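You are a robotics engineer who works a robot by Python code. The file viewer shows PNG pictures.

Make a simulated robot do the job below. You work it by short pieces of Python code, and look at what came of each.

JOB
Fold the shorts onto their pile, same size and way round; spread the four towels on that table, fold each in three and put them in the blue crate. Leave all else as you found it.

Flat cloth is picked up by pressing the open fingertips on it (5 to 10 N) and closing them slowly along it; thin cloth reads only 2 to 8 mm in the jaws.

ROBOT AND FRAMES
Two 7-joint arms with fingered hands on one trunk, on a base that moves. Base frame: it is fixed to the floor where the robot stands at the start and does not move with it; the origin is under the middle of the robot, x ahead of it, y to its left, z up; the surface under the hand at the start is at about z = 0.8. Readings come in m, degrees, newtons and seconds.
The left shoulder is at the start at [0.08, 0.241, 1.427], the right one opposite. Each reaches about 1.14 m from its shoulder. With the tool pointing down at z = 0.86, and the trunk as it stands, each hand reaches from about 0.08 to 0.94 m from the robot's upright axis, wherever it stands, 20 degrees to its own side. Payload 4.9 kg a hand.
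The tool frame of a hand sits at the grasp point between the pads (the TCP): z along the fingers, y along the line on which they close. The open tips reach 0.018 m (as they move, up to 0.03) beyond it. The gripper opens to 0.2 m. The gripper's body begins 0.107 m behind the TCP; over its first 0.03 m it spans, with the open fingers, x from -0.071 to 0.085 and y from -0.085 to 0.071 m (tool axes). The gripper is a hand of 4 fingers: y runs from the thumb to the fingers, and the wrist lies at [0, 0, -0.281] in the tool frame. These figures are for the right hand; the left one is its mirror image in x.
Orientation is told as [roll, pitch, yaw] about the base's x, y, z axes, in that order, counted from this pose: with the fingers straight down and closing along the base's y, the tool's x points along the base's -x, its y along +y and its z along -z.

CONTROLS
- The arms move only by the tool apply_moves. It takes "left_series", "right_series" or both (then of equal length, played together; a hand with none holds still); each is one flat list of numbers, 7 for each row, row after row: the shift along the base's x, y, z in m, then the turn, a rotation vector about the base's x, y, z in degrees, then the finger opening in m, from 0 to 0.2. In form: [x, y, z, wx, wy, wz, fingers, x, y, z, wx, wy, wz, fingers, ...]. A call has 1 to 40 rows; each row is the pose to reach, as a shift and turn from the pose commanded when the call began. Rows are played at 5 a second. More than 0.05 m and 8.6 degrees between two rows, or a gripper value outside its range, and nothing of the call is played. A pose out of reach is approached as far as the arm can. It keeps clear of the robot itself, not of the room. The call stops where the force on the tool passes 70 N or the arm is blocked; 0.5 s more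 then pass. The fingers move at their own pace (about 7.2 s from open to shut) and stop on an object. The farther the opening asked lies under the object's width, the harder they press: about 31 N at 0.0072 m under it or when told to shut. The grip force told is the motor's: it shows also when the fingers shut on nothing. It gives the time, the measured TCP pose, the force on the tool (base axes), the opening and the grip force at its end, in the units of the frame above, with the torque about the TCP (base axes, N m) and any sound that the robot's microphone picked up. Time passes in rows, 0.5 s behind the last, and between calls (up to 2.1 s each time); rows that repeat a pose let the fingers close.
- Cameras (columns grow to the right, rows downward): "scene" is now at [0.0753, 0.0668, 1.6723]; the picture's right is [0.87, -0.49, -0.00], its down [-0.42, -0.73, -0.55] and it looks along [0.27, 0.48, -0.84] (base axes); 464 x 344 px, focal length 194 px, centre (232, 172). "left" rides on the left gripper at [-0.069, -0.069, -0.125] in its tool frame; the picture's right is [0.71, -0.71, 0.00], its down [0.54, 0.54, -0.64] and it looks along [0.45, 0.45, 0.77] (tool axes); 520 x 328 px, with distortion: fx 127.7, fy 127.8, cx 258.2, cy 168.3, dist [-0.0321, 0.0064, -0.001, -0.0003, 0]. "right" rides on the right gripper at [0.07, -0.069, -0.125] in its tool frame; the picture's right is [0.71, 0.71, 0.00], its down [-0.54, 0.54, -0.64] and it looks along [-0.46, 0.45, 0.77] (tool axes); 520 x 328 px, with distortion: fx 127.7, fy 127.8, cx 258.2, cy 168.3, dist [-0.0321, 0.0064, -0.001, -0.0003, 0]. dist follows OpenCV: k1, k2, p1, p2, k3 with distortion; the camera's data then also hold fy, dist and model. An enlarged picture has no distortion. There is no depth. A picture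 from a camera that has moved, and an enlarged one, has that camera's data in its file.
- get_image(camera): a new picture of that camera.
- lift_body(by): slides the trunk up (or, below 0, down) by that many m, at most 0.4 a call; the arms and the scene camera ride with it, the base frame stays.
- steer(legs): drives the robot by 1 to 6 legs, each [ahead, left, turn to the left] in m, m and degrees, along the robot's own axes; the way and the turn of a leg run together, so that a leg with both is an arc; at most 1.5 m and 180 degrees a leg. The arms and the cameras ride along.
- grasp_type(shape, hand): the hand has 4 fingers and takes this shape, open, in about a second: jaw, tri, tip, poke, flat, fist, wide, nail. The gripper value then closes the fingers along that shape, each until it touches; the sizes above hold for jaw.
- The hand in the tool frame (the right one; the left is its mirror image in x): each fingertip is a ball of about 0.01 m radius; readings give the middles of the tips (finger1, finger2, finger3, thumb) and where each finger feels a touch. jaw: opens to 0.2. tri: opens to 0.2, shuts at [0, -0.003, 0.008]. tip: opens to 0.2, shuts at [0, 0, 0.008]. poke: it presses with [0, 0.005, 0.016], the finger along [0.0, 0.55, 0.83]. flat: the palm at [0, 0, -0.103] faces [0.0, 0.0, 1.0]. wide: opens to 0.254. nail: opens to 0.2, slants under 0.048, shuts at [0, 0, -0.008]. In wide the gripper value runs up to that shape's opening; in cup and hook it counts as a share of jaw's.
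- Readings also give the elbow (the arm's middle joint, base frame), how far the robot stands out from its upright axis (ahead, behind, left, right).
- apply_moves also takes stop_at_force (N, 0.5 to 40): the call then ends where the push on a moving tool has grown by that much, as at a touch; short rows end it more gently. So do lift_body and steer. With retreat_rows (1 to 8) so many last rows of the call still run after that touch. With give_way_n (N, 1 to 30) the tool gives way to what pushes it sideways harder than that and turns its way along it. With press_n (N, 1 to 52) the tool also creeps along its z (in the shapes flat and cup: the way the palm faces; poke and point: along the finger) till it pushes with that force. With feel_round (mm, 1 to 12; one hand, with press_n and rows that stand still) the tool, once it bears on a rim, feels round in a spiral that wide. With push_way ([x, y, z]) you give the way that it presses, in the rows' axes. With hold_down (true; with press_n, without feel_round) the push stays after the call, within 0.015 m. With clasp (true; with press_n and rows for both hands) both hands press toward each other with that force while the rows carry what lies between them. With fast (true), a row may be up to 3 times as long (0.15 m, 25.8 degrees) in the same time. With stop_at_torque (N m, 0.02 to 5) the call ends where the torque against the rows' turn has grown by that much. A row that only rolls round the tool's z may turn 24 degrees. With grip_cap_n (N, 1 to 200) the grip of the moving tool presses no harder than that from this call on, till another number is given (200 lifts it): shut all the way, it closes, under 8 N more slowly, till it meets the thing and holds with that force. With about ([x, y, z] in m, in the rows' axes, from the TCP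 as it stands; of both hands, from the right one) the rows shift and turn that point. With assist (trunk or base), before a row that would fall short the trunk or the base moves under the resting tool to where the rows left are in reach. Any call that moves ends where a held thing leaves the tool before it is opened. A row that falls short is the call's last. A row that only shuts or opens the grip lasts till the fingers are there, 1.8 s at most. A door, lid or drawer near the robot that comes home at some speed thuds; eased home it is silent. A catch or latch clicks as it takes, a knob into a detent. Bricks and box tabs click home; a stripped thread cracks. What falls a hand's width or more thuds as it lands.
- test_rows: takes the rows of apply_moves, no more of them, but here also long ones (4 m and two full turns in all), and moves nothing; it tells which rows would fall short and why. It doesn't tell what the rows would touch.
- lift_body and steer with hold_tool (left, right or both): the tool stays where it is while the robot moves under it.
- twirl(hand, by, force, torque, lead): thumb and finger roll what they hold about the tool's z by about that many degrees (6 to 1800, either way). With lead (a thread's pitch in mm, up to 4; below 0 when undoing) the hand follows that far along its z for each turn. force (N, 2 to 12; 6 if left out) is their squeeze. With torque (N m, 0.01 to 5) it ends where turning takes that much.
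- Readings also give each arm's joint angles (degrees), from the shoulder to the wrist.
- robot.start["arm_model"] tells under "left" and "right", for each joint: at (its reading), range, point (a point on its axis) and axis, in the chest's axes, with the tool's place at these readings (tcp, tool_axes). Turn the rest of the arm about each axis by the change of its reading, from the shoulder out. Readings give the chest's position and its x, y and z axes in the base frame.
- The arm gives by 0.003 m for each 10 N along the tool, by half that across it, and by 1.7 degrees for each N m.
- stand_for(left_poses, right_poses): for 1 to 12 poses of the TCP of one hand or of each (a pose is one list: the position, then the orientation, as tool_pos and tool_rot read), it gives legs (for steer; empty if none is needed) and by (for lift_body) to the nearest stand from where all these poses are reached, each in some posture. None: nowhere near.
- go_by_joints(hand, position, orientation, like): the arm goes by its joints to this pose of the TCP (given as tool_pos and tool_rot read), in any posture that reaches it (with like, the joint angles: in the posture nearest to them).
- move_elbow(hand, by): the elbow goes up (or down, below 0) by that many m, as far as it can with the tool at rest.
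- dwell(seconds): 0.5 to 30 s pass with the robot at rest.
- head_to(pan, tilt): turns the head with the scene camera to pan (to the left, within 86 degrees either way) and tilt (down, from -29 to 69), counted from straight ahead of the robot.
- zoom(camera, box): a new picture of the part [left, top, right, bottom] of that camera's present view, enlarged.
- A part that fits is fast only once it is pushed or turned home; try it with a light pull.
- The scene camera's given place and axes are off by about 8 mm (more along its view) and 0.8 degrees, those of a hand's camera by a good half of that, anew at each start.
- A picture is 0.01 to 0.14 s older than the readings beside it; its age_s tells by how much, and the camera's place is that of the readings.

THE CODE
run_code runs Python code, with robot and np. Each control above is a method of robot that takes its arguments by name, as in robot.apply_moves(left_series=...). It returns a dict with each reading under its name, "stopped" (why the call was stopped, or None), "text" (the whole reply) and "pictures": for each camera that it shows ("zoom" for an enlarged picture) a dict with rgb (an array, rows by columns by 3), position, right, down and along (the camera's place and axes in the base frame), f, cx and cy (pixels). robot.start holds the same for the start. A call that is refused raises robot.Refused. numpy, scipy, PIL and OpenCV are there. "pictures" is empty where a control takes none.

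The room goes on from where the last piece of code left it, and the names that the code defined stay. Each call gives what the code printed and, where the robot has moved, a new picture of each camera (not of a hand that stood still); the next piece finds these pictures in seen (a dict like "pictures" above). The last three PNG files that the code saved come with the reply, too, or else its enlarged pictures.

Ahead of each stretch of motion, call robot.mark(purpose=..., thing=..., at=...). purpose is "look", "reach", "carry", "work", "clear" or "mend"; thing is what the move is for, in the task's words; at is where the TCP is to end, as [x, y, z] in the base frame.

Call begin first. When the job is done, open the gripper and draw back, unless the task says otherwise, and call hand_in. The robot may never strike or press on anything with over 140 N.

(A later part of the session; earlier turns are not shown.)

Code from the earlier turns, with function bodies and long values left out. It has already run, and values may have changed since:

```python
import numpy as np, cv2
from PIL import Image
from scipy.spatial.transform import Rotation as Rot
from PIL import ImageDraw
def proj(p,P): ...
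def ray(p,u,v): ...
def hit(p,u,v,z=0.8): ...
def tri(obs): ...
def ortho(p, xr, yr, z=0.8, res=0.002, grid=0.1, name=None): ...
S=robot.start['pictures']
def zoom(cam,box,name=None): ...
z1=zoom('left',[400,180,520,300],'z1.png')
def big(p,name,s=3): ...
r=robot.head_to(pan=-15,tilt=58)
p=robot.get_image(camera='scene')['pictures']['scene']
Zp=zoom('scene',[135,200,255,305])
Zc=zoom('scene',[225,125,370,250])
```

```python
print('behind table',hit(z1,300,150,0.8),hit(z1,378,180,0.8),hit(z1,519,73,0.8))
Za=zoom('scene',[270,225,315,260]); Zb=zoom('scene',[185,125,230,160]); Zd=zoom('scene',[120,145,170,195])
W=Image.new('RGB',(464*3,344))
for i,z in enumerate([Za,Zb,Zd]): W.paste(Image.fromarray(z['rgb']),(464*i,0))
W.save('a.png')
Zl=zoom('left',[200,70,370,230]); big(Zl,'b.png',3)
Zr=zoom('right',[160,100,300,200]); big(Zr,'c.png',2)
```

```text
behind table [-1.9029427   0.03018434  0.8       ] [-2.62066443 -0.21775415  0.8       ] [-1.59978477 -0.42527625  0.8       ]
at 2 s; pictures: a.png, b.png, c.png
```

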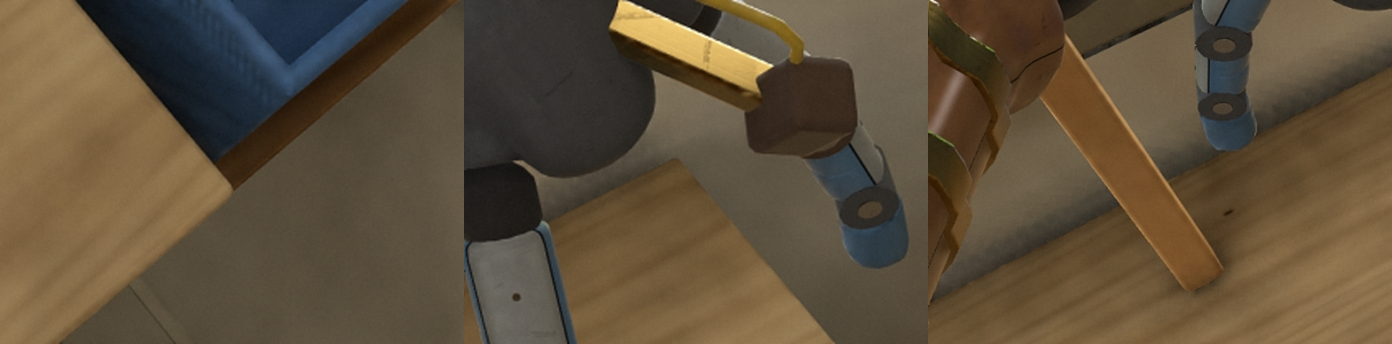

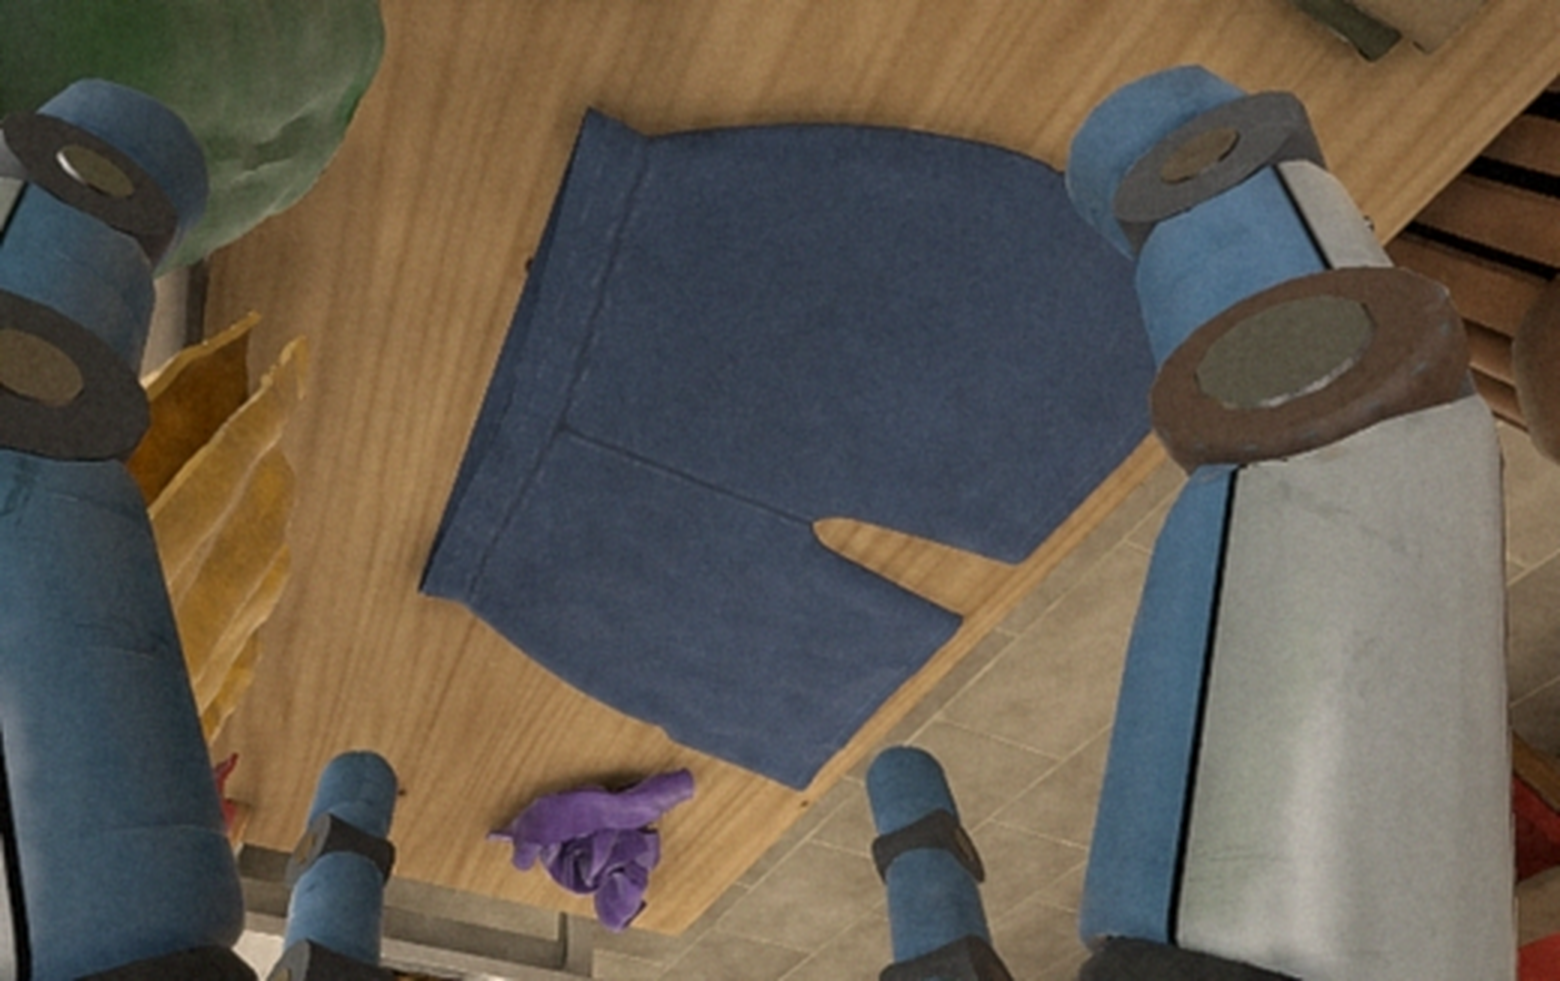

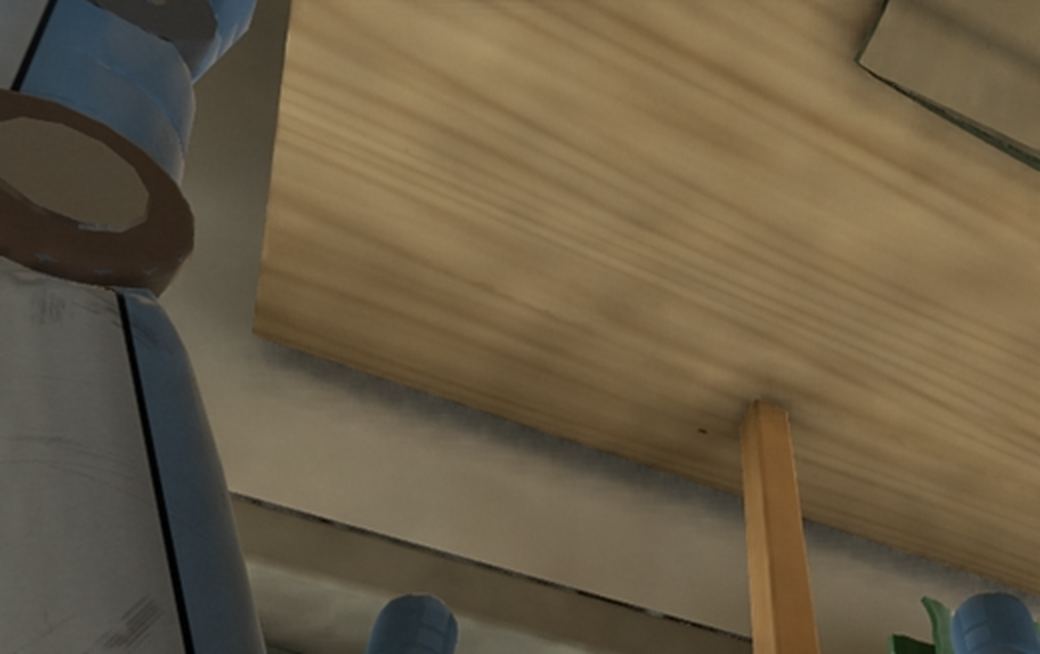

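```python
c1=hit(Za,233,190); c2=hit(Zb,677-464,158); print(c1,c2, np.degrees(np.arctan2(*(c2-c1)[[1,0]])))
print('far right tri',tri([(Zb,677-464,158),(Zr,253/2,331/2)]))
print('knot',tri([(Zd,1229-928,212),(Zr,703/2,431/2)]))
c3=hit(Zl,680/3,935/3); print('near left',c3, np.degrees(np.arctan2(*(c3-c1)[[1,0]]))-90, np.linalg.norm(c3-c1))
for n,(a,b) in dict(wR=(588,108),wL=(420,592),hLo=(803,790),hLi=(963,622),hRi=(1020,563),cr=(813,523)).items(): print(n,hit(Zl,a/3,b/3).round(3))
AM=robot.start['arm_model']
def fk(side,q,full=False):
    m=AM[side]; R=np.eye(3); t=np.zeros(3); pts=[];axs=[]
    for i in range(7):
        a=np.array(m['axis'][i]);a=a/np.linalg.norm(a);p=np.array(m['point'][i])
        pts.append(R@p+t); axs.append(R@a)
        Ri=Rot.from_rotvec(a*np.radians(q[i]-m['at'][i])).as_matrix()
        t=R@(p-Ri@p)+t; R=R@Ri
    P=R@np.array(m['tcp'])+t; Rt=R@np.array(m['tool_axes']).T
    return (P,Rt,np.array(pts),np.array(axs)) if full else (P,Rt)
print(fk('left',[26.8,89.7,-83.4,123.3,93.2,-95.7,6.7],True))
print(fk('right',[26.8,89.7,-83.4,123.3,93.2,-95.7,6.7],True))
```

```text
[ 0.21051646 -0.31641434  0.8       ] [ 0.87605763 -0.06549857  0.8       ] 20.656951635123708
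far right tri (array([ 0.93939979, -0.07045469,  0.73508421]), [0.00483438228622387, 0.0048343822862240435])
knot (array([0.73559142, 0.24407195, 0.76986593]), [0.0029403661746022444, 0.002940366174602726])
near left [-0.35155516  1.15776656  0.8       ] 20.87071013308764 1.5776989045978285
wR [0.451 0.516 0.8  ]
wL [0.301 0.894 0.8  ]
hLo [-0.193  0.824  0.8  ]
hLi [-0.085  0.561  0.8  ]
hRi [-0.057  0.491  0.8  ]
cr [0.109 0.596 0.8  ]
(array([ 0.48657945, -0.00731106, -0.23265148]), array([[ 1.00001311e+00,  1.14372555e-03,  7.89133723e-03],
       [ 1.14218197e-03, -1.00000002e+00,  3.36907891e-04],
       [ 7.89184295e-03, -3.16598261e-04, -1.00001299e+00]]), array([[ 7.28000000e-02,  2.40300000e-01,  1.10900000e-01],
       [ 7.33341873e-02,  2.40298992e-01,  6.00160277e-04],
       [ 1.93102195e-01,  3.00732043e-01,  4.97146939e-04],
       [ 4.91128958e-01,  4.05110251e-01,  5.07736581e-03],
       [ 5.16879856e-01,  2.69985264e-01,  2.06262992e-02],
       [ 4.84417498e-01, -7.45268104e-03,  4.80531454e-02],
       [ 4.84936165e-01, -7.40311530e-03, -2.19484155e-02]]), array([[-4.69994771e-03, -3.99995550e-04,  9.99988875e-01],
       [ 4.50824147e-01, -8.92611218e-01,  1.67422202e-03],
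       [-8.92621468e-01, -4.50806046e-01,  9.07483598e-04],
       [ 5.18462858e-02, -1.04509241e-01, -9.93171577e-01],
       [ 1.15738586e-01,  9.88436456e-01, -9.79691431e-02],
       [-9.93268969e-01,  1.15569102e-01, -7.78066253e-03],
       [-7.89098858e-03, -3.36893006e-04,  9.99968809e-01]]))
(array([ 0.48653601,  0.00616622, -0.23262317]), array([[-1.00000479e+00,  1.20128323e-03,  7.82541160e-03],
       [ 1.20159621e-03,  9.99999246e-01,  4.64261971e-04],
       [-7.82484835e-03,  4.73659562e-04, -1.00000548e+00]]), array([[ 7.28000000e-02, -2.41600000e-01,  1.10700000e-01],
       [ 7.32999846e-02, -2.41599994e-01,  3.99999930e-04],
       [ 1.93078910e-01, -3.02041619e-01,  2.29635783e-04],
       [ 4.91044699e-01, -4.06546316e-01,  4.66549537e-03],
       [ 5.16770216e-01, -2.71372746e-01,  2.03878845e-02],
       [ 4.84325374e-01,  6.04819640e-03,  4.80783736e-02],
       [ 4.84878129e-01,  6.05269049e-03, -2.19220152e-02]]), array([[ 4.69994771e-03,  3.99995550e-04, -9.99988875e-01],
       [-4.50840933e-01, -8.92600804e-01, -2.50156437e-03],
       [ 8.92623716e-01, -4.50800562e-01, -1.32444371e-03],
       [-5.17712799e-02, -1.05415819e-01,  9.93079674e-01],
       [-1.15688816e-01,  9.88357506e-01,  9.88207423e-02],
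       [ 9.93282292e-01,  1.15450682e-01,  7.83767894e-03],
       [ 7.82512829e-03,  4.64245163e-04, -9.99969275e-01]]))
at 2 s; pictures: none, as the robot has not moved
```

```python
TH=np.radians(20.8); O=np.array([0.2105,-0.3164,0.0])
RT=Rot.from_euler('z',TH).as_matrix()
def B(p): return O+RT@np.asarray(p,float)      # table -> base
def T(p): return RT.T@(np.asarray(p,float)-O)  # base -> table
R0=np.diag([-1.,1.,-1.])
def rpy2R(r): return Rot.from_euler('xyz',r,degrees=True).as_matrix()@R0
def R2rpy(R): return Rot.from_matrix(R@R0.T).as_euler('xyz',degrees=True)
def hitT(p,u,v,z=0.8): return T(hit(p,u,v,z))
def orthoT(p,ur,vr,z=0.8,res=0.001,grid=0.05,name=None,raw=False):
    us=np.arange(ur[1],ur[0],-res); vs=np.arange(vr[1],vr[0],-res)
    U,V=np.meshgrid(us,vs,indexing='ij')
    P=np.stack([U,V,np.full_like(U,z)],-1)@RT.T+O
    uv=np.nan_to_num(proj(p,P),nan=-10).astype(np.float32)
    im=cv2.remap(np.ascontiguousarray(p['rgb']),uv[...,0]-0.5,uv[...,1]-0.5,cv2.INTER_CUBIC)
    if raw: return im
    I=Image.fromarray(im)
    if grid: drawgrid(I,ur,vr,res,grid)
    if name: I.save(name)
    return I
def drawgrid(I,ur,vr,res,grid):
    D=ImageDraw.Draw(I,'RGBA')
    for x in np.arange(np.ceil(ur[0]/grid)*grid,ur[1]+1e-6,grid):
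        r=(ur[1]-x)/res; D.line([(0,r),(I.width,r)],fill=(255,255,255,60)); D.text((2,r+1),f'{x:.2f}',fill=(255,255,0,255))
    for y in np.arange(np.ceil(vr[0]/grid)*grid,vr[1]+1e-6,grid):
        c=(vr[1]-y)/res; D.line([(c,0),(c,I.height)],fill=(255,255,255,60)); D.text((c+2,2),f'{y:.2f}',fill=(255,255,0,255))
QN=np.array([26.8,89.7,-83.4,123.3,93.2,-95.7,6.7])
def ik(side,P,R,q0=QN,it=200):
    # P,R in chest frame
    lo,hi=np.array(AM[side]['range']).T; q=np.array(q0,float)
    for k in range(it):
        p,Rt,pts,axs=fk(side,q,True)
        e=np.r_[P-p,0.3*Rot.from_matrix(R@Rt.T).as_rotvec()]
        if np.linalg.norm(e)<3e-4: break
        J=np.r_[np.cross(axs,p-pts).T,0.3*axs.T]
        w=np.ones(7); 
        dq=J.T@np.linalg.solve(J@J.T+1e-3*np.eye(6),e)
        blocked=((q<=lo+0.01)&(dq<0))|((q>=hi-0.01)&(dq>0))
        if blocked.any():
            J=J*~blocked; dq=J.T@np.linalg.solve(J@J.T+1e-3*np.eye(6),e)
        dq=np.degrees(dq); dq*=min(1,12/np.abs(dq).max())
        q=np.clip(q+dq,lo,hi)
    return q,np.linalg.norm(e),pts
def Rz(a): return Rot.from_euler('z',a,degrees=True).as_matrix()
def tryik(side,pT,RTool,stand,zc=1.427,q0=QN):
    Rs=Rz(stand[2]); P=Rs.T@(np.array(pT)-np.array([stand[0],stand[1],zc]))-np.array([0.01,0,0])
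    q,e,pts=ik(side,P,Rs.T@RTool,q0)
    el=Rs@pts[3]+np.array([stand[0],stand[1],zc])
    return q.round(0),round(e,3),el.round(2)
for st in [(-0.25,0.85,0),(-0.22,0.8,0)]:
  print(st)
  for side,pts,yaw in [('left',[(0.06,1.19,0.81),(0.06,0.89,1.05),(0.06,0.59,0.81)],90),('right',[(0.49,1.08,0.81),(0.49,0.89,1.0),(0.49,0.70,0.81)],90),
                     ('right',[(0.06,1.19,0.81),(0.06,0.89,1.05),(0.06,0.59,0.81)],90),('left',[(0.49,1.08,0.81),(0.49,0.89,1.0),(0.49,0.70,0.81)],90)]:
    for p in pts: print(side,p,*tryik(side,p,Rz(yaw)@R0,st))
```

```text
(-0.25, 0.85, 0)
left (0.06, 1.19, 0.81) [  79.   81. -147.  133.   38.  -61. -106.] 0.0 [-0.07  1.51  1.32]
left (0.06, 0.89, 1.05) [  28.   82. -106.  147.   73.  -88.  -59.] 0.006 [0.23 1.26 1.36]
left (0.06, 0.59, 0.81) [ -16.   68. -113.   95.   65.  -70.  -60.] 0.0 [0.21 0.94 1.25]
right (0.49, 1.08, 0.81) [ -30.   67.  -92.   11.   88.  -66. -138.] 0.009 [0.16 0.85 1.25]
right (0.49, 0.89, 1.0) [  14.   80.  -97.   76.   82.  -81. -117.] 0.0 [0.26 0.54 1.35]
right (0.49, 0.7, 0.81) [  29.   71. -111.   72.   77.  -66. -130.] 0.0 [0.21 0.44 1.27]
right (0.06, 1.19, 0.81) [ -27.   68. -108.   81.   70.  -69.  -65.] 0.0 [0.17 0.83 1.25]
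right (0.06, 0.89, 1.05) [  15.   81. -103.  140.   75.  -88.  -54.] 0.0 [0.26 0.53 1.35]
right (0.06, 0.59, 0.81) [  66.   77. -147.  135.   36.  -65.  -91.] 0.0 [0.02 0.23 1.29]
left (0.49, 1.08, 0.81) [  36.   72. -112.   74.   77.  -65. -136.] 0.0 [0.19 1.31 1.27]
left (0.49, 0.89, 1.0) [  23.   80.  -98.   82.   82.  -81. -119.] 0.0 [0.24 1.22 1.35]
left (0.49, 0.7, 0.81) [  -9.   68. -100.   41.   82.  -67. -126.] 0.0 [0.22 0.98 1.26]
(-0.22, 0.8, 0)
left (0.06, 1.19, 0.81) [  92.   81. -147.  133.   38.  -61. -120.] 0.0 [-0.14  1.48  1.32]
left (0.06, 0.89, 1.05) [  31.   85. -109.  147.   77.  -85.  -62.] 0.045 [0.26 1.23 1.38]
left (0.06, 0.59, 0.81) [ -12.   68. -117.  104.   61.  -71.  -54.] 0.0 [0.25 0.92 1.24]
right (0.49, 1.08, 0.81) [ -34.   67.  -92.   11.   87.  -66. -134.] 0.014 [0.17 0.82 1.25]
right (0.49, 0.89, 1.0) [  10.   80.  -97.   77.   82.  -81. -111.] 0.0 [0.29 0.53 1.35]
right (0.49, 0.7, 0.81) [  26.   71. -112.   77.   75.  -66. -122.] 0.0 [0.25 0.41 1.27]
right (0.06, 1.19, 0.81) [ -35.   68. -106.   73.   72.  -69.  -66.] 0.0 [0.17 0.82 1.25]
right (0.06, 0.89, 1.05) [   5.   81. -102.  136.   76.  -88.  -48.] 0.0 [0.3  0.56 1.35]
right (0.06, 0.59, 0.81) [  66.   68. -147.  137.   32.  -75.  -89.] 0.0 [0.04 0.2  1.23]
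left (0.49, 1.08, 0.81) [  43.   73. -115.   80.   76.  -64. -136.] 0.0 [0.19 1.3  1.28]
left (0.49, 0.89, 1.0) [  31.   81.  -99.   91.   81.  -81. -118.] 0.0 [0.25 1.23 1.35]
left (0.49, 0.7, 0.81) [   2.   69. -105.   59.   79.  -67. -118.] 0.0 [0.27 1.02 1.26]
at 2 s; pictures: none, as the robot has not moved
```

```python
last={}
def keep(r):
    last.update({k:v for k,v in r.items() if k not in('pictures','text')}); return r
def baseT():
    x,y,h=last['robot x, y, heading']; p=T([x,y,0]); return np.array([p[0],p[1],h-np.degrees(TH)])
def leg_to(u,v,h=0):
    b=baseT(); d=np.array([u-b[0],v-b[1],0]); ph=h-b[2]
    d=Rz(-(b[2]+ph/2))@d/np.sinc(np.radians(ph/2)/np.pi)
    return [float(d[0]),float(d[1]),float(ph)]
def status(r=None):
    if r is not None: keep(r)
    print('t',last['time'],'stopped',last['stopped'],'base',baseT().round(3),'chest z',last['chest position'][2])
    for s in('left','right'):
        rp=R2rpy(RT.T@rpy2R(last[s+'_tool_rot']))
        print(s,T(last[s+'_tool_pos']).round(4),rp.round(1),'F',(RT.T@np.array(last[s+'_force'])).round(1),'gap',last[s+'_finger_gap'],'gf',last[s+'_grasp_force'],'q',np.round(last[s+'_joint angles']).astype(int).tolist(),'el',T(last[s+'_elbow']).round(2))
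keep(r)
lg=leg_to(-0.25,0.83); print(lg)
robot.mark(purpose='reach',thing='shorts',at=B([0.25,0.84,1.19]).tolist())
r=robot.steer(legs=[lg]); status(r)
r=robot.head_to(pan=0,tilt=55); status(r)
p=robot.get_image(camera='scene')['pictures']['scene']; H2=p; big(p,'a.png')
```

```text
[-0.24393155338443973, 0.42207685821814145, 20.900000000000002]
t 5.3 stopped None base [-0.252  0.831  0.2  ] chest z 1.427
left [0.1653 1.3584 1.2161] [-0.1  0.  -0. ] F [-0.6  0.2  0.1] gap 0.1999 gf 0.0 q [-15, 75, 70, 129, -90, -115, -22] el [0.26 0.99 1.32]
right [0.2442 0.838  1.1898] [-0.1  0.1  0. ] F [ 0.3 -0.7 -0.5] gap 0.1999 gf 0.1 q [27, 90, -83, 123, 93, -96, 7] el [0.25 0.42 1.43]
t 6.5 stopped None base [-0.252  0.831  0.1  ] chest z 1.4269
left [0.166  1.3574 1.2163] [-0.1  0.1  0. ] F [-0.6  0.3  0.3] gap 0.1999 gf 0.0 q [-15, 75, 70, 129, -90, -115, -21] el [0.26 0.99 1.32]
right [0.2448 0.8369 1.1895] [-0.1  0.1 -0.1] F [ 0.4  0.5 -0.2] gap 0.1999 gf 0.2 q [27, 90, -83, 123, 93, -96, 7] el [0.25 0.42 1.43]
at 6 s; pictures: scene, right, left, a.png
```

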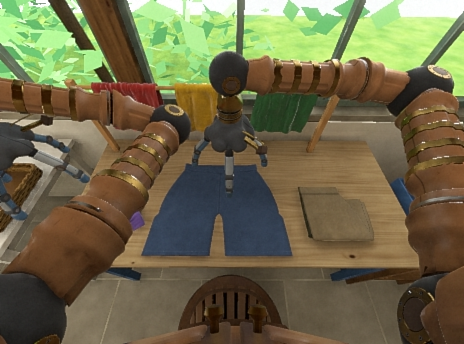

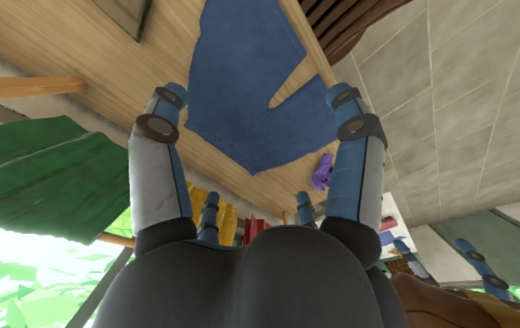

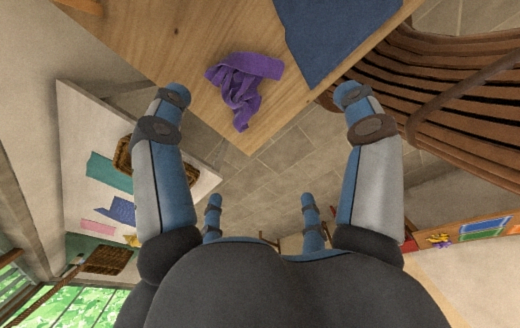

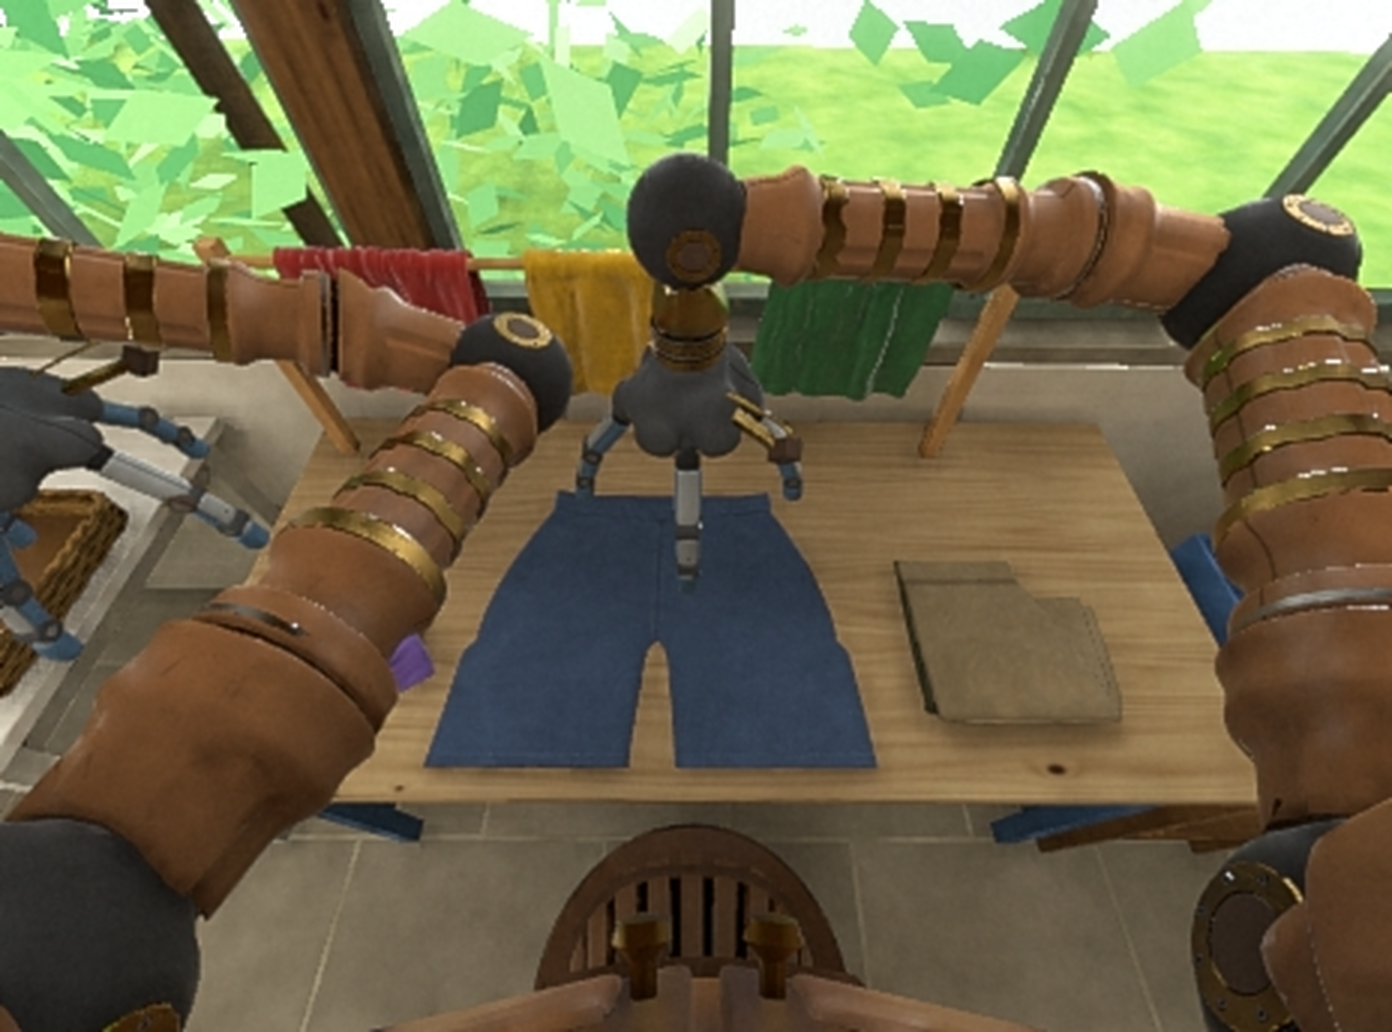

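```python
Zs=zoom('scene',[130,150,400,275]); 
Zs1=zoom('scene',[135,155,300,265]); Zs2=zoom('scene',[285,175,385,250])
orthoT(Zs1,(-0.05,0.6),(0.5,1.3),res=0.0007,name='a.png')
big(Zs2,'b.png',2)
Zrail=zoom('scene',[55,65,350,165]); big(Zrail,'c.png',3)
print(Zs.keys(),Zs['rgb'].shape)
L2=seen['left'];R2=seen['right']
```

```text
dict_keys(['position', 'right', 'down', 'along', 'f', 'cx', 'cy', 'age_s', 'rgb']) (344, 464, 3)
at 6 s; pictures: a.png, b.png, c.png
```

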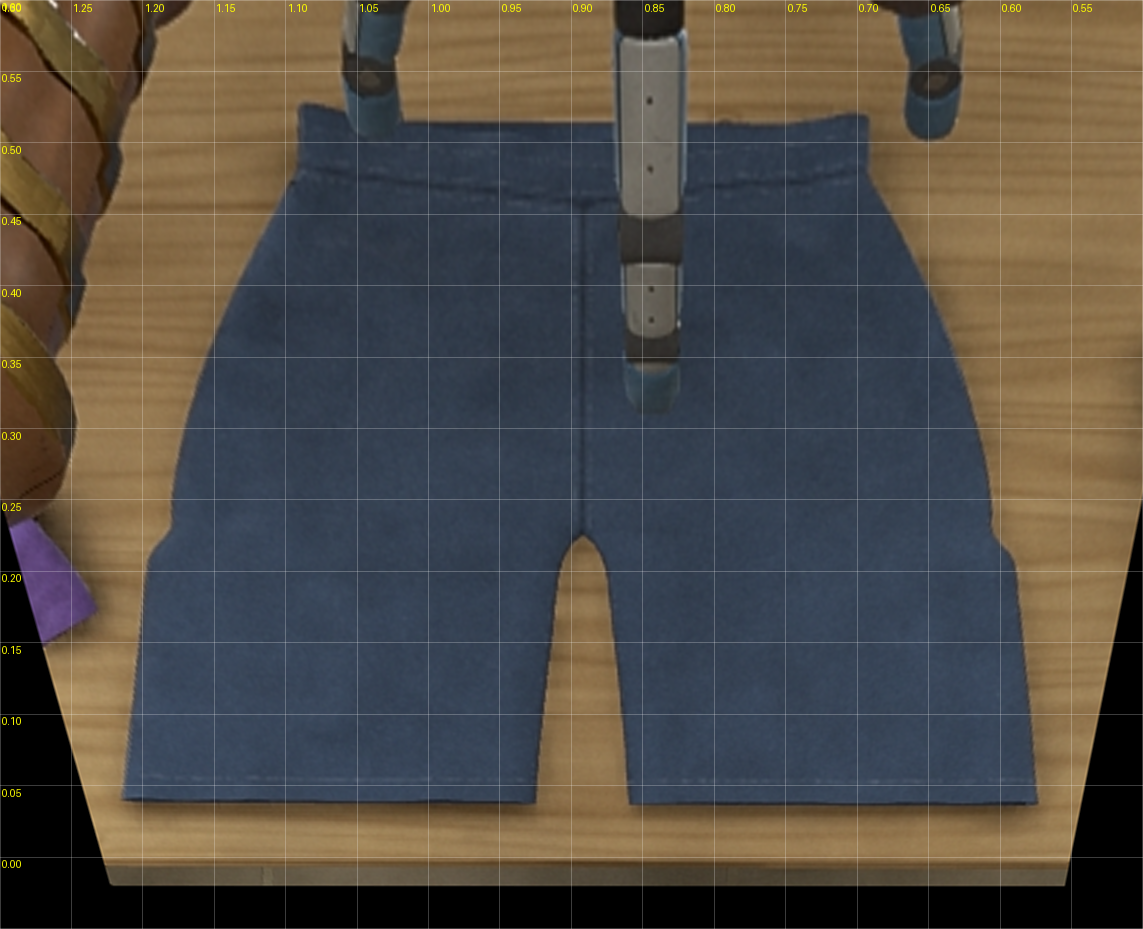

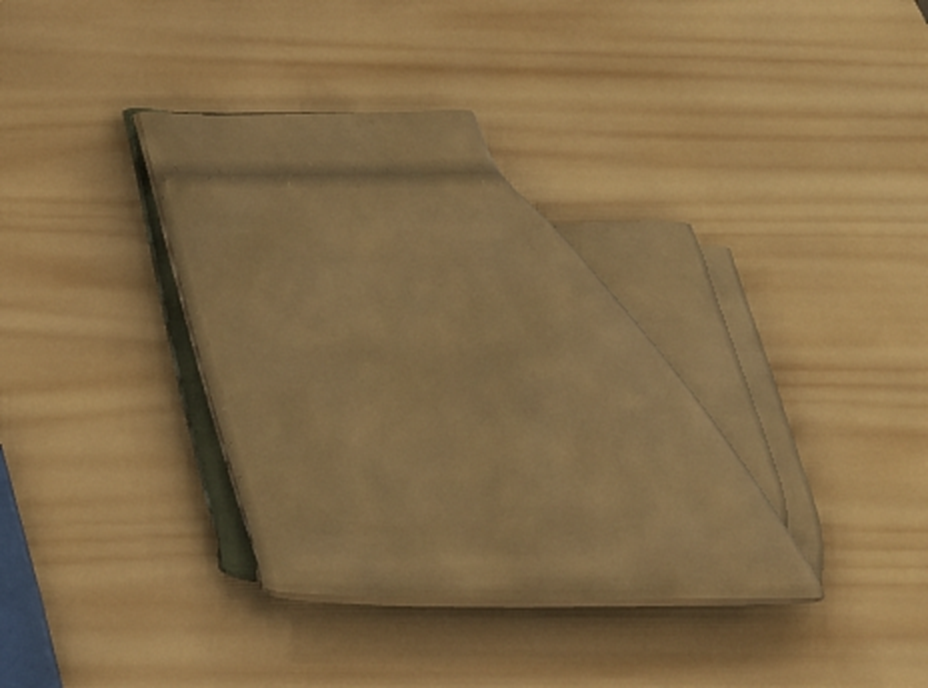

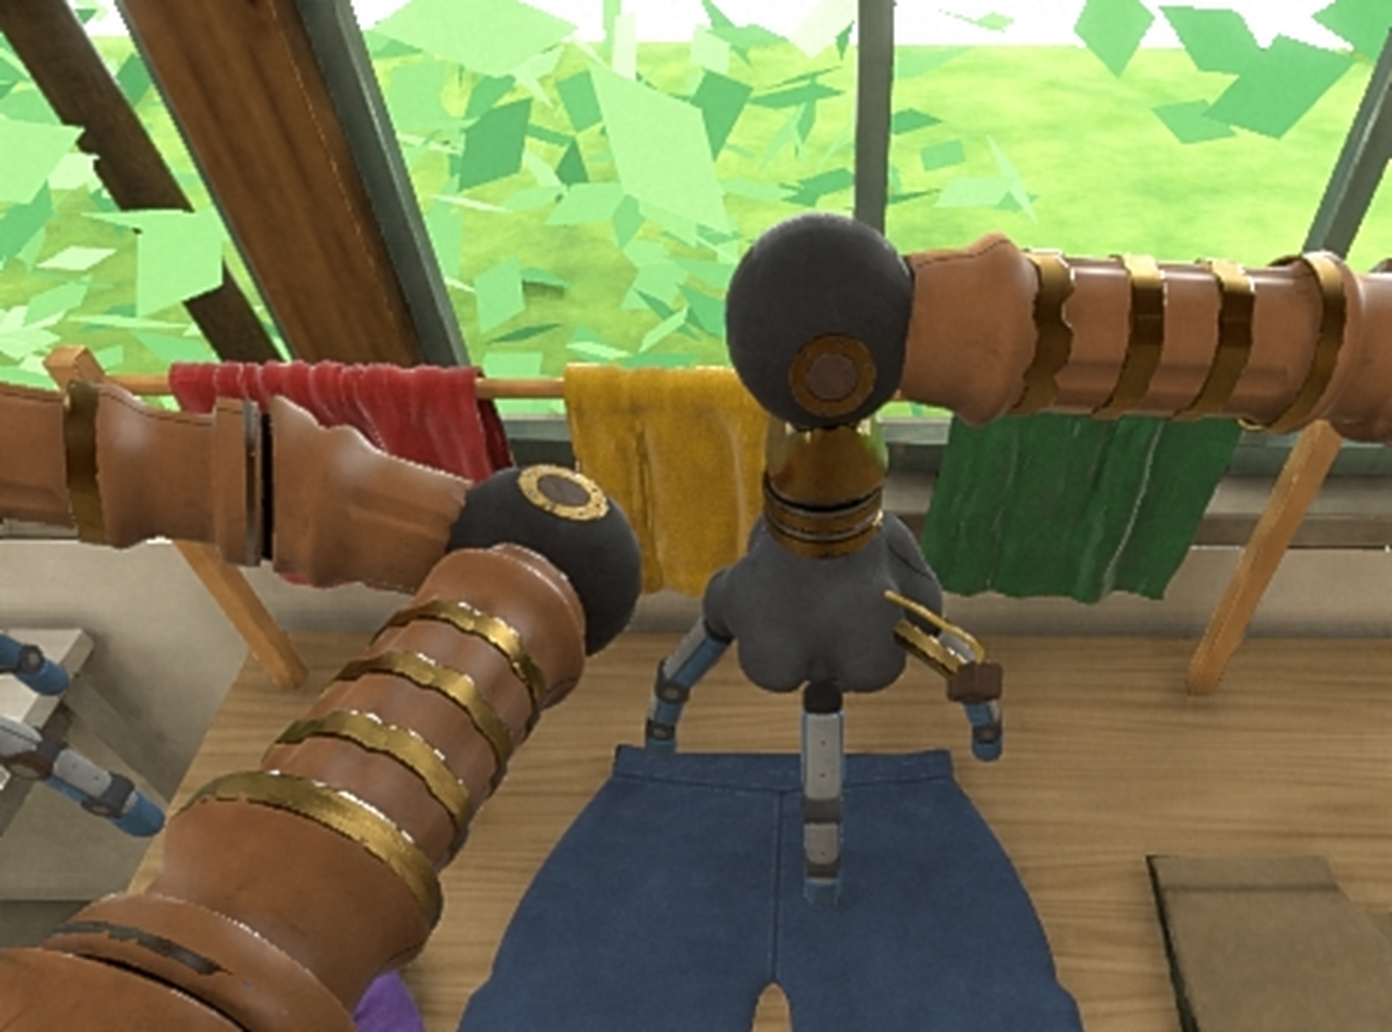

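```python
def hitU(p,a,b,u):
    d=RT.T@ray(p,a,b); o=T(p['position']); return o+d*(u-o[0])/d[0]
def hitV(p,a,b,v):
    d=RT.T@ray(p,a,b); o=T(p['position']); return o+d*(v-o[1])/d[1]
def triT(obs):
    X,e=tri(obs); return T(X).round(4),np.round(e,4)
print('posts',hitT(Zrail,1200/3,692/3),hitT(Zrail,292/3,685/3))
ur=0.645
for n,(a,b) in dict(railL=(140,385),railM=(520,389),redL=(172,378),redR=(478,380),yelL=(567,380),yelB=(670,592),grB1=(925,585),grB2=(1162,598),postTop=(68,355)).items(): print(n,hitU(Zrail,a/3,b/3,ur).round(3))
print('knot',triT([(H2,1057/3,769/3),(S['left'],1362/3,80/3)]))
print('pile far right top',triT([(Zs2,472/2,111/2),(Zp,418/2,101/2)]))
print('pile near right',triT([(Zs2,822/2,598/2),(Zp,746/2,356/2)]))
print('pile far left top',triT([(Zs2,137/2,113/2),(Zp,162/2,264/2)]))
print('pile leg',triT([(Zs2,690/2,224/2),(Zp,590/2,100/2)]),triT([(Zs2,730/2,248/2),(Zp,623/2,101/2)]))
print('table far right',triT([(H2,1098/3,424/3),(Zb,677-464,158)]))
print('post R',triT([(Zrail,1198/3,694/3),(Zd,1188-928,291)]))
Zq=zoom('left',[180,20,320,160]); big(Zq,'a.png',2)
Zq2=zoom('right',[0,60,260,260]); big(Zq2,'b.png',2)
Zq3=zoom('left',[400,180,520,280]); big(Zq3,'c.png',2)
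```

```text
posts [0.61014148 0.37391677 0.8       ] [0.62187332 1.51271712 0.8       ]
railL [0.645 1.469 1.192]
railM [0.645 1.121 1.188]
redL [0.645 1.436 1.199]
redR [0.645 1.157 1.197]
yelL [0.645 1.076 1.197]
yelB [0.645 1.02  0.935]
grB1 [0.645 0.728 0.946]
grB2 [0.645 0.451 0.926]
postTop [0.645 1.516 1.221]
knot (array([0.0388, 0.3132, 0.7883]), array([0.0027, 0.0027]))
pile far right top (array([0.3651, 0.301 , 0.8183]), array([0.0025, 0.0025]))
pile near right (array([0.101 , 0.2148, 0.8146]), array([0.0025, 0.0025]))
pile far left top (array([0.3645, 0.4879, 0.8192]), array([0.0036, 0.0036]))
pile leg (array([0.2971, 0.2036, 0.815 ]), array([0.0026, 0.0026])) (array([0.2846, 0.1849, 0.8112]), array([0.0024, 0.0024]))
table far right (array([ 0.7126, -0.005 ,  0.7913]), array([0.0045, 0.0045]))
post R (array([0.5993, 0.3858, 0.8177]), array([0.0058, 0.0058]))
at 6 s; pictures: a.png, b.png, c.png
```

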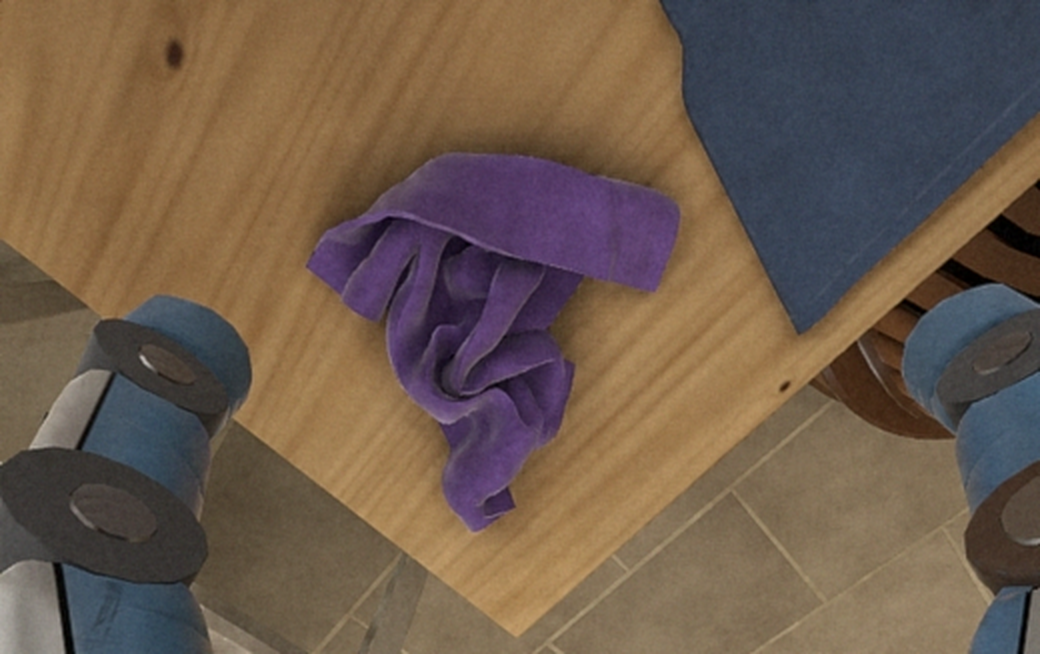

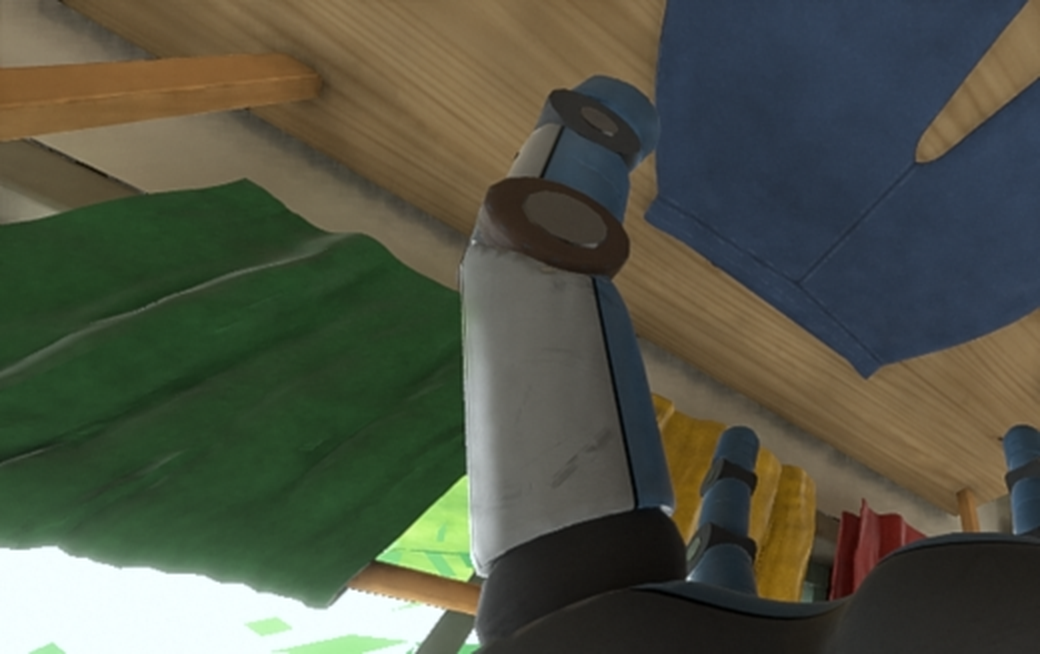

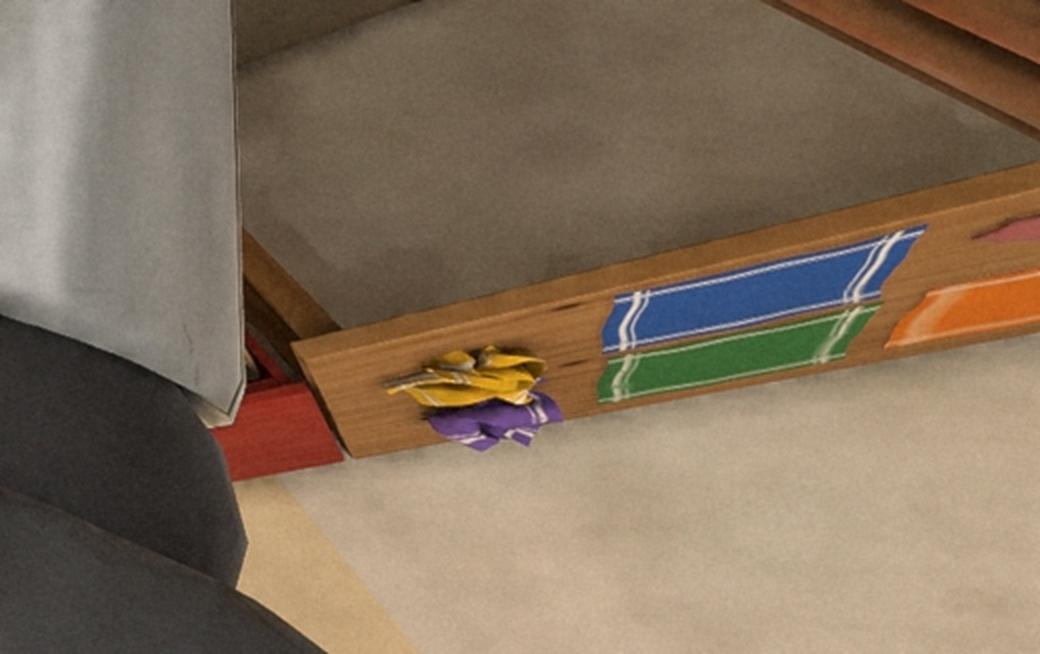

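```python
st=baseT()
def fkT(side,q):
    P,Rt,pts,axs=fk(side,q,True)
    C=np.array(last['chest axes']).T; c=np.array(last['chest position'])
    return T(c+C@P),RT.T@C@Rt,np.array([T(c+C@p) for p in pts])
def ikT(side,p,R,q0):
    C=np.array(last['chest axes']).T; c=np.array(last['chest position'])
    return ik(side,C.T@(B(p)-c),C.T@RT@R,q0)
q0=np.array(last['left_joint angles']); print(fkT('left',q0)[0])
for tgt in [(0.30,1.20,1.0),(0.40,1.12,0.98)]:
    q1,e,_=ikT('left',tgt,Rz(-90)@R0,[40,80,-95,100,85,-85,50]); print(q1.round(),e)
    for s in np.linspace(0,1,9):
        P,Rt,pts=fkT('left',q0+(q1-q0)*s); print('  ',P.round(2),Rt[:,2].round(2),'el',pts[3].round(2),'wr',pts[5].round(2))
```

```text
[0.16075796 1.35688742 1.21879684]
[  72.   81. -104.  119.   75.  -82.   48.] 9.768654584572658e-05
   [0.16 1.36 1.22] [ 0. -0. -1.] el [0.26 0.99 1.32] wr [0.16 1.36 1.5 ]
   [0.22 1.48 1.4 ] [ 0.33  0.5  -0.8 ] el [0.27 1.07 1.34] wr [0.13 1.34 1.63]
   [0.26 1.5  1.62] [ 0.53  0.78 -0.35] el [0.27 1.14 1.36] wr [0.12 1.28 1.72]
   [0.32 1.4  1.79] [0.68 0.72 0.09] el [0.25 1.21 1.37] wr [0.13 1.2  1.76]
   [0.41 1.25 1.82] [0.85 0.46 0.25] el [0.22 1.27 1.37] wr [0.17 1.12 1.76]
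   [0.51 1.13 1.7 ] [0.98 0.2  0.04] el [0.19 1.33 1.37] wr [0.24 1.07 1.69]
   [0.55 1.1  1.47] [ 0.91  0.09 -0.4 ] el [0.14 1.39 1.37] wr [0.3  1.07 1.58]
   [0.48 1.14 1.2 ] [ 0.56  0.08 -0.83] el [0.08 1.44 1.36] wr [0.33 1.12 1.44]
   [0.3 1.2 1. ] [ 0.  0. -1.] el [0.   1.48 1.35] wr [0.3  1.2  1.28]
[  55.   79. -102.  104.   76.  -81.   50.] 3.407058857470428e-05
   [0.16 1.36 1.22] [ 0. -0. -1.] el [0.26 0.99 1.32] wr [0.16 1.36 1.5 ]
   [0.25 1.47 1.4 ] [ 0.33  0.47 -0.81] el [0.27 1.05 1.34] wr [0.16 1.33 1.62]
   [0.32 1.47 1.61] [ 0.58  0.71 -0.4 ] el [0.27 1.11 1.35] wr [0.16 1.27 1.72]
   [0.4  1.36 1.76] [ 0.77  0.64 -0.01] el [0.26 1.16 1.36] wr [0.18 1.18 1.77]
   [0.49 1.2  1.79] [0.92 0.37 0.1 ] el [0.25 1.21 1.36] wr [0.23 1.09 1.76]
   [0.58 1.06 1.67] [ 0.99  0.11 -0.1 ] el [0.23 1.26 1.36] wr [0.3  1.03 1.69]
   [0.61 1.   1.44] [ 0.87 -0.01 -0.5 ] el [0.2  1.31 1.35] wr [0.37 1.01 1.58]
   [0.55 1.04 1.19] [ 0.51  0.   -0.86] el [0.16 1.36 1.34] wr [0.41 1.04 1.43]
   [0.4  1.12 0.98] [ 0. -0. -1.] el [0.11 1.41 1.33] wr [0.4  1.12 1.26]
at 6 s; pictures: none, as the robot has not moved
```

```python
def nullpath(side,p,R,q0,sgn,n=60):
    q,e,_=ikT(side,p,R,q0); out=[q]; lo,hi=np.array(AM[side]['range']).T; prev=None
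    for k in range(n):
        P,Rt,pts,axs=fk(side,q,True); J=np.r_[np.cross(axs,P-pts).T,axs.T]
        nv=np.linalg.svd(J)[2][-1]
        if prev is None: nv=nv*np.sign(nv[2])*sgn
        else: nv=nv*np.sign(nv@prev)
        prev=nv; q2=q+nv*12
        if (q2<lo).any() or (q2>hi).any(): break
        q,e,_=ikT(side,p,R,q2); out.append(q)
    return np.array(out)
for p in [(0.30,1.2,0.95),(0.40,1.12,0.90),(0.2,1.25,0.92)]:
    o=nullpath('left',p,Rz(-45)@R0,q0,-1); print(p)
    for q in o[::3]: print('  ',q.round(),fkT('left',q)[2][3].round(2))
```

```text
(0.3, 1.2, 0.95)
   [ -46.   55.   93.  116.  -57. -102.  -22.] [0.11 0.84 1.17]
(0.4, 1.12, 0.9)
   [-48.  55.  90.  98. -55. -95.  -4.] [0.11 0.83 1.17]
   [ -44.   38.   72.   98.  -38. -108.    8.] [0.06 0.9  1.08]
(0.2, 1.25, 0.92)
   [ -45.   52.  104.  125.  -52. -101.  -35.] [0.1  0.85 1.15]
at 6 s; pictures: none, as the robot has not moved
```

```python
def poseB(p,R): return B(p).tolist(), R2rpy(RT@R).tolist()
tgt=(0.26,1.22,1.08)
q1,e,_=ikT('left',tgt,Rz(-90)@R0,[60,80,-95,100,85,-85,50]); print(q1.round(),e)
pos,rot=poseB(tgt,Rz(-90)@R0)
robot.mark(purpose='reach',thing='shorts',at=pos)
try:
    r=robot.go_by_joints(hand='left',position=pos,orientation=rot,like=q1.tolist()); status(r); print(r['text'][:300])
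    for h in('left','right'):
        r=robot.grasp_type(shape='tip',hand=h); keep(r); print(r[h+'_fingertips'])
    status()
except robot.Refused as ex: print('refused',ex)
```

```text
[ 79.  85. -97. 126.  82. -87.  48.] 1.3665730847829855e-05
refused it found no way there; nothing moved
at 6 s; pictures: scene
```

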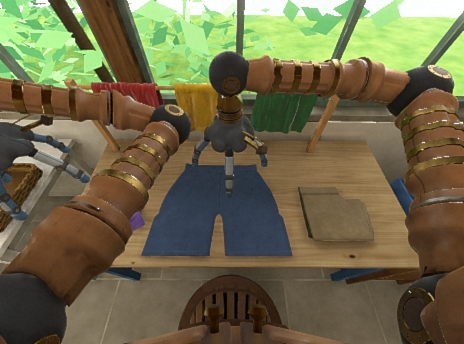

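```python
from scipy.optimize import minimize
lo,hi=np.array(AM['left']['range']).T
def pathinfo(qa,qb,n=9,side='left'):
    o=[fkT(side,qa+(qb-qa)*s) for s in np.linspace(0,1,n)]
    P=np.array([x[0] for x in o]); a,b=P[0],P[-1]; d=(b-a)/max(1e-6,np.linalg.norm(b-a))
    t=np.clip((P-a)@d,0,np.linalg.norm(b-a)); dev=np.linalg.norm(P-a-np.outer(t,d),axis=1)
    return P,dev,o
tgt=(0.30,1.20,1.0); q1,e,_=ikT('left',tgt,Rz(-90)@R0,[60,80,-95,100,85,-85,50])
def cost(qm):
    c=0
    for qa,qb in((q0,qm),(qm,q1)):
        P,dev,o=pathinfo(qa,qb,7)
        c+=np.linalg.norm(np.diff(P,axis=0),axis=1).sum()
        c+=30*(np.maximum(dev-0.13,0)**2).sum()*10
        c+=300*(np.maximum(P[:,0]-0.42,0)**2).sum()+300*(np.maximum(0.98-P[:,2],0)**2).sum()+300*(np.maximum(1.15-P[:,1],0)**2).sum()
        c+=300*(np.maximum(min(P[0,2],P[-1,2])-0.03-P[:,2],0)**2).sum()
        E=np.array([x[2][3] for x in o]); c+=300*(np.maximum(1.0-E[:,2],0)**2).sum()+100*(np.maximum(0.36-np.hypot(E[:,0]-st[0],E[:,1]-st[1]),0)**2).sum()
        c+=0.002*np.linalg.norm(qb-qa)
    return c
best=None
for g in ([20,30,-10,110,0,-105,15],[40,25,0,100,0,-105,15],[30,40,-20,90,20,-110,15]):
    res=minimize(cost,np.array(g,float),bounds=list(zip(lo+4,hi-4)),method='L-BFGS-B',options=dict(maxiter=60,eps=0.05))
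    print(res.fun,res.x.round())
    if best is None or res.fun<best.fun: best=res
qm=best.x
for qa,qb in((q0,qm),(qm,q1)):
    P,dev,o=pathinfo(qa,qb,7)
    for x,d in zip(o,dev): print(x[0].round(2),x[1][:,2].round(2),'el',x[2][3].round(2),'wr',x[2][5].round(2),round(d,2))
```

```text
7.020177505260844 [  57.    1.  -68.  121.  -53. -111.   15.]
7.020177106308392 [  57.    1.  -68.  121.  -53. -111.   15.]
7.020175136913602 [  57.    1.  -68.  121.  -53. -111.   15.]
[0.16 1.36 1.22] [ 0. -0. -1.] el [0.26 0.99 1.32] wr [0.16 1.36 1.5 ] 0.0
[0.15 1.46 1.31] [-0.07  0.43 -0.9 ] el [0.24 1.08 1.25] wr [0.17 1.34 1.56] 0.14
[0.16 1.5  1.37] [-0.16  0.72 -0.68] el [0.19 1.14 1.17] wr [0.21 1.29 1.56] 0.2
[0.21 1.49 1.35] [-0.17  0.87 -0.47] el [0.12 1.18 1.1 ] wr [0.26 1.24 1.48] 0.19
[0.26 1.45 1.26] [-0.08  0.92 -0.38] el [0.03 1.18 1.04] wr [0.29 1.19 1.37] 0.14
[0.29 1.36 1.11] [ 0.03  0.89 -0.46] el [-0.06  1.14  1.  ] wr [0.28 1.11 1.24] 0.1
[0.28 1.21 0.98] [ 0.13  0.75 -0.65] el [-0.13  1.07  0.98] wr [0.24 1.   1.16] 0.0
[0.28 1.21 0.98] [ 0.13  0.75 -0.65] el [-0.13  1.07  0.98] wr [0.24 1.   1.16] 0.0
[0.37 1.2  1.  ] [ 0.39  0.61 -0.69] el [-0.08  1.16  1.  ] wr [0.26 1.03 1.19] 0.07
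[0.43 1.17 1.02] [ 0.54  0.43 -0.72] el [-0.04  1.24  1.03] wr [0.28 1.05 1.22] 0.14
[0.45 1.15 1.02] [ 0.55  0.26 -0.79] el [-0.01  1.32  1.09] wr [0.29 1.08 1.24] 0.16
[0.43 1.15 1.  ] [ 0.45  0.13 -0.89] el [0.   1.39 1.16] wr [0.3  1.11 1.25] 0.14
[0.37 1.17 0.99] [ 0.25  0.05 -0.97] el [0.01 1.44 1.25] wr [0.3  1.15 1.27] 0.08
[0.3 1.2 1. ] [-0. -0. -1.] el [-0.    1.48  1.34] wr [0.3  1.2  1.28] 0.0
at 6 s; pictures: none, as the robot has not moved
```

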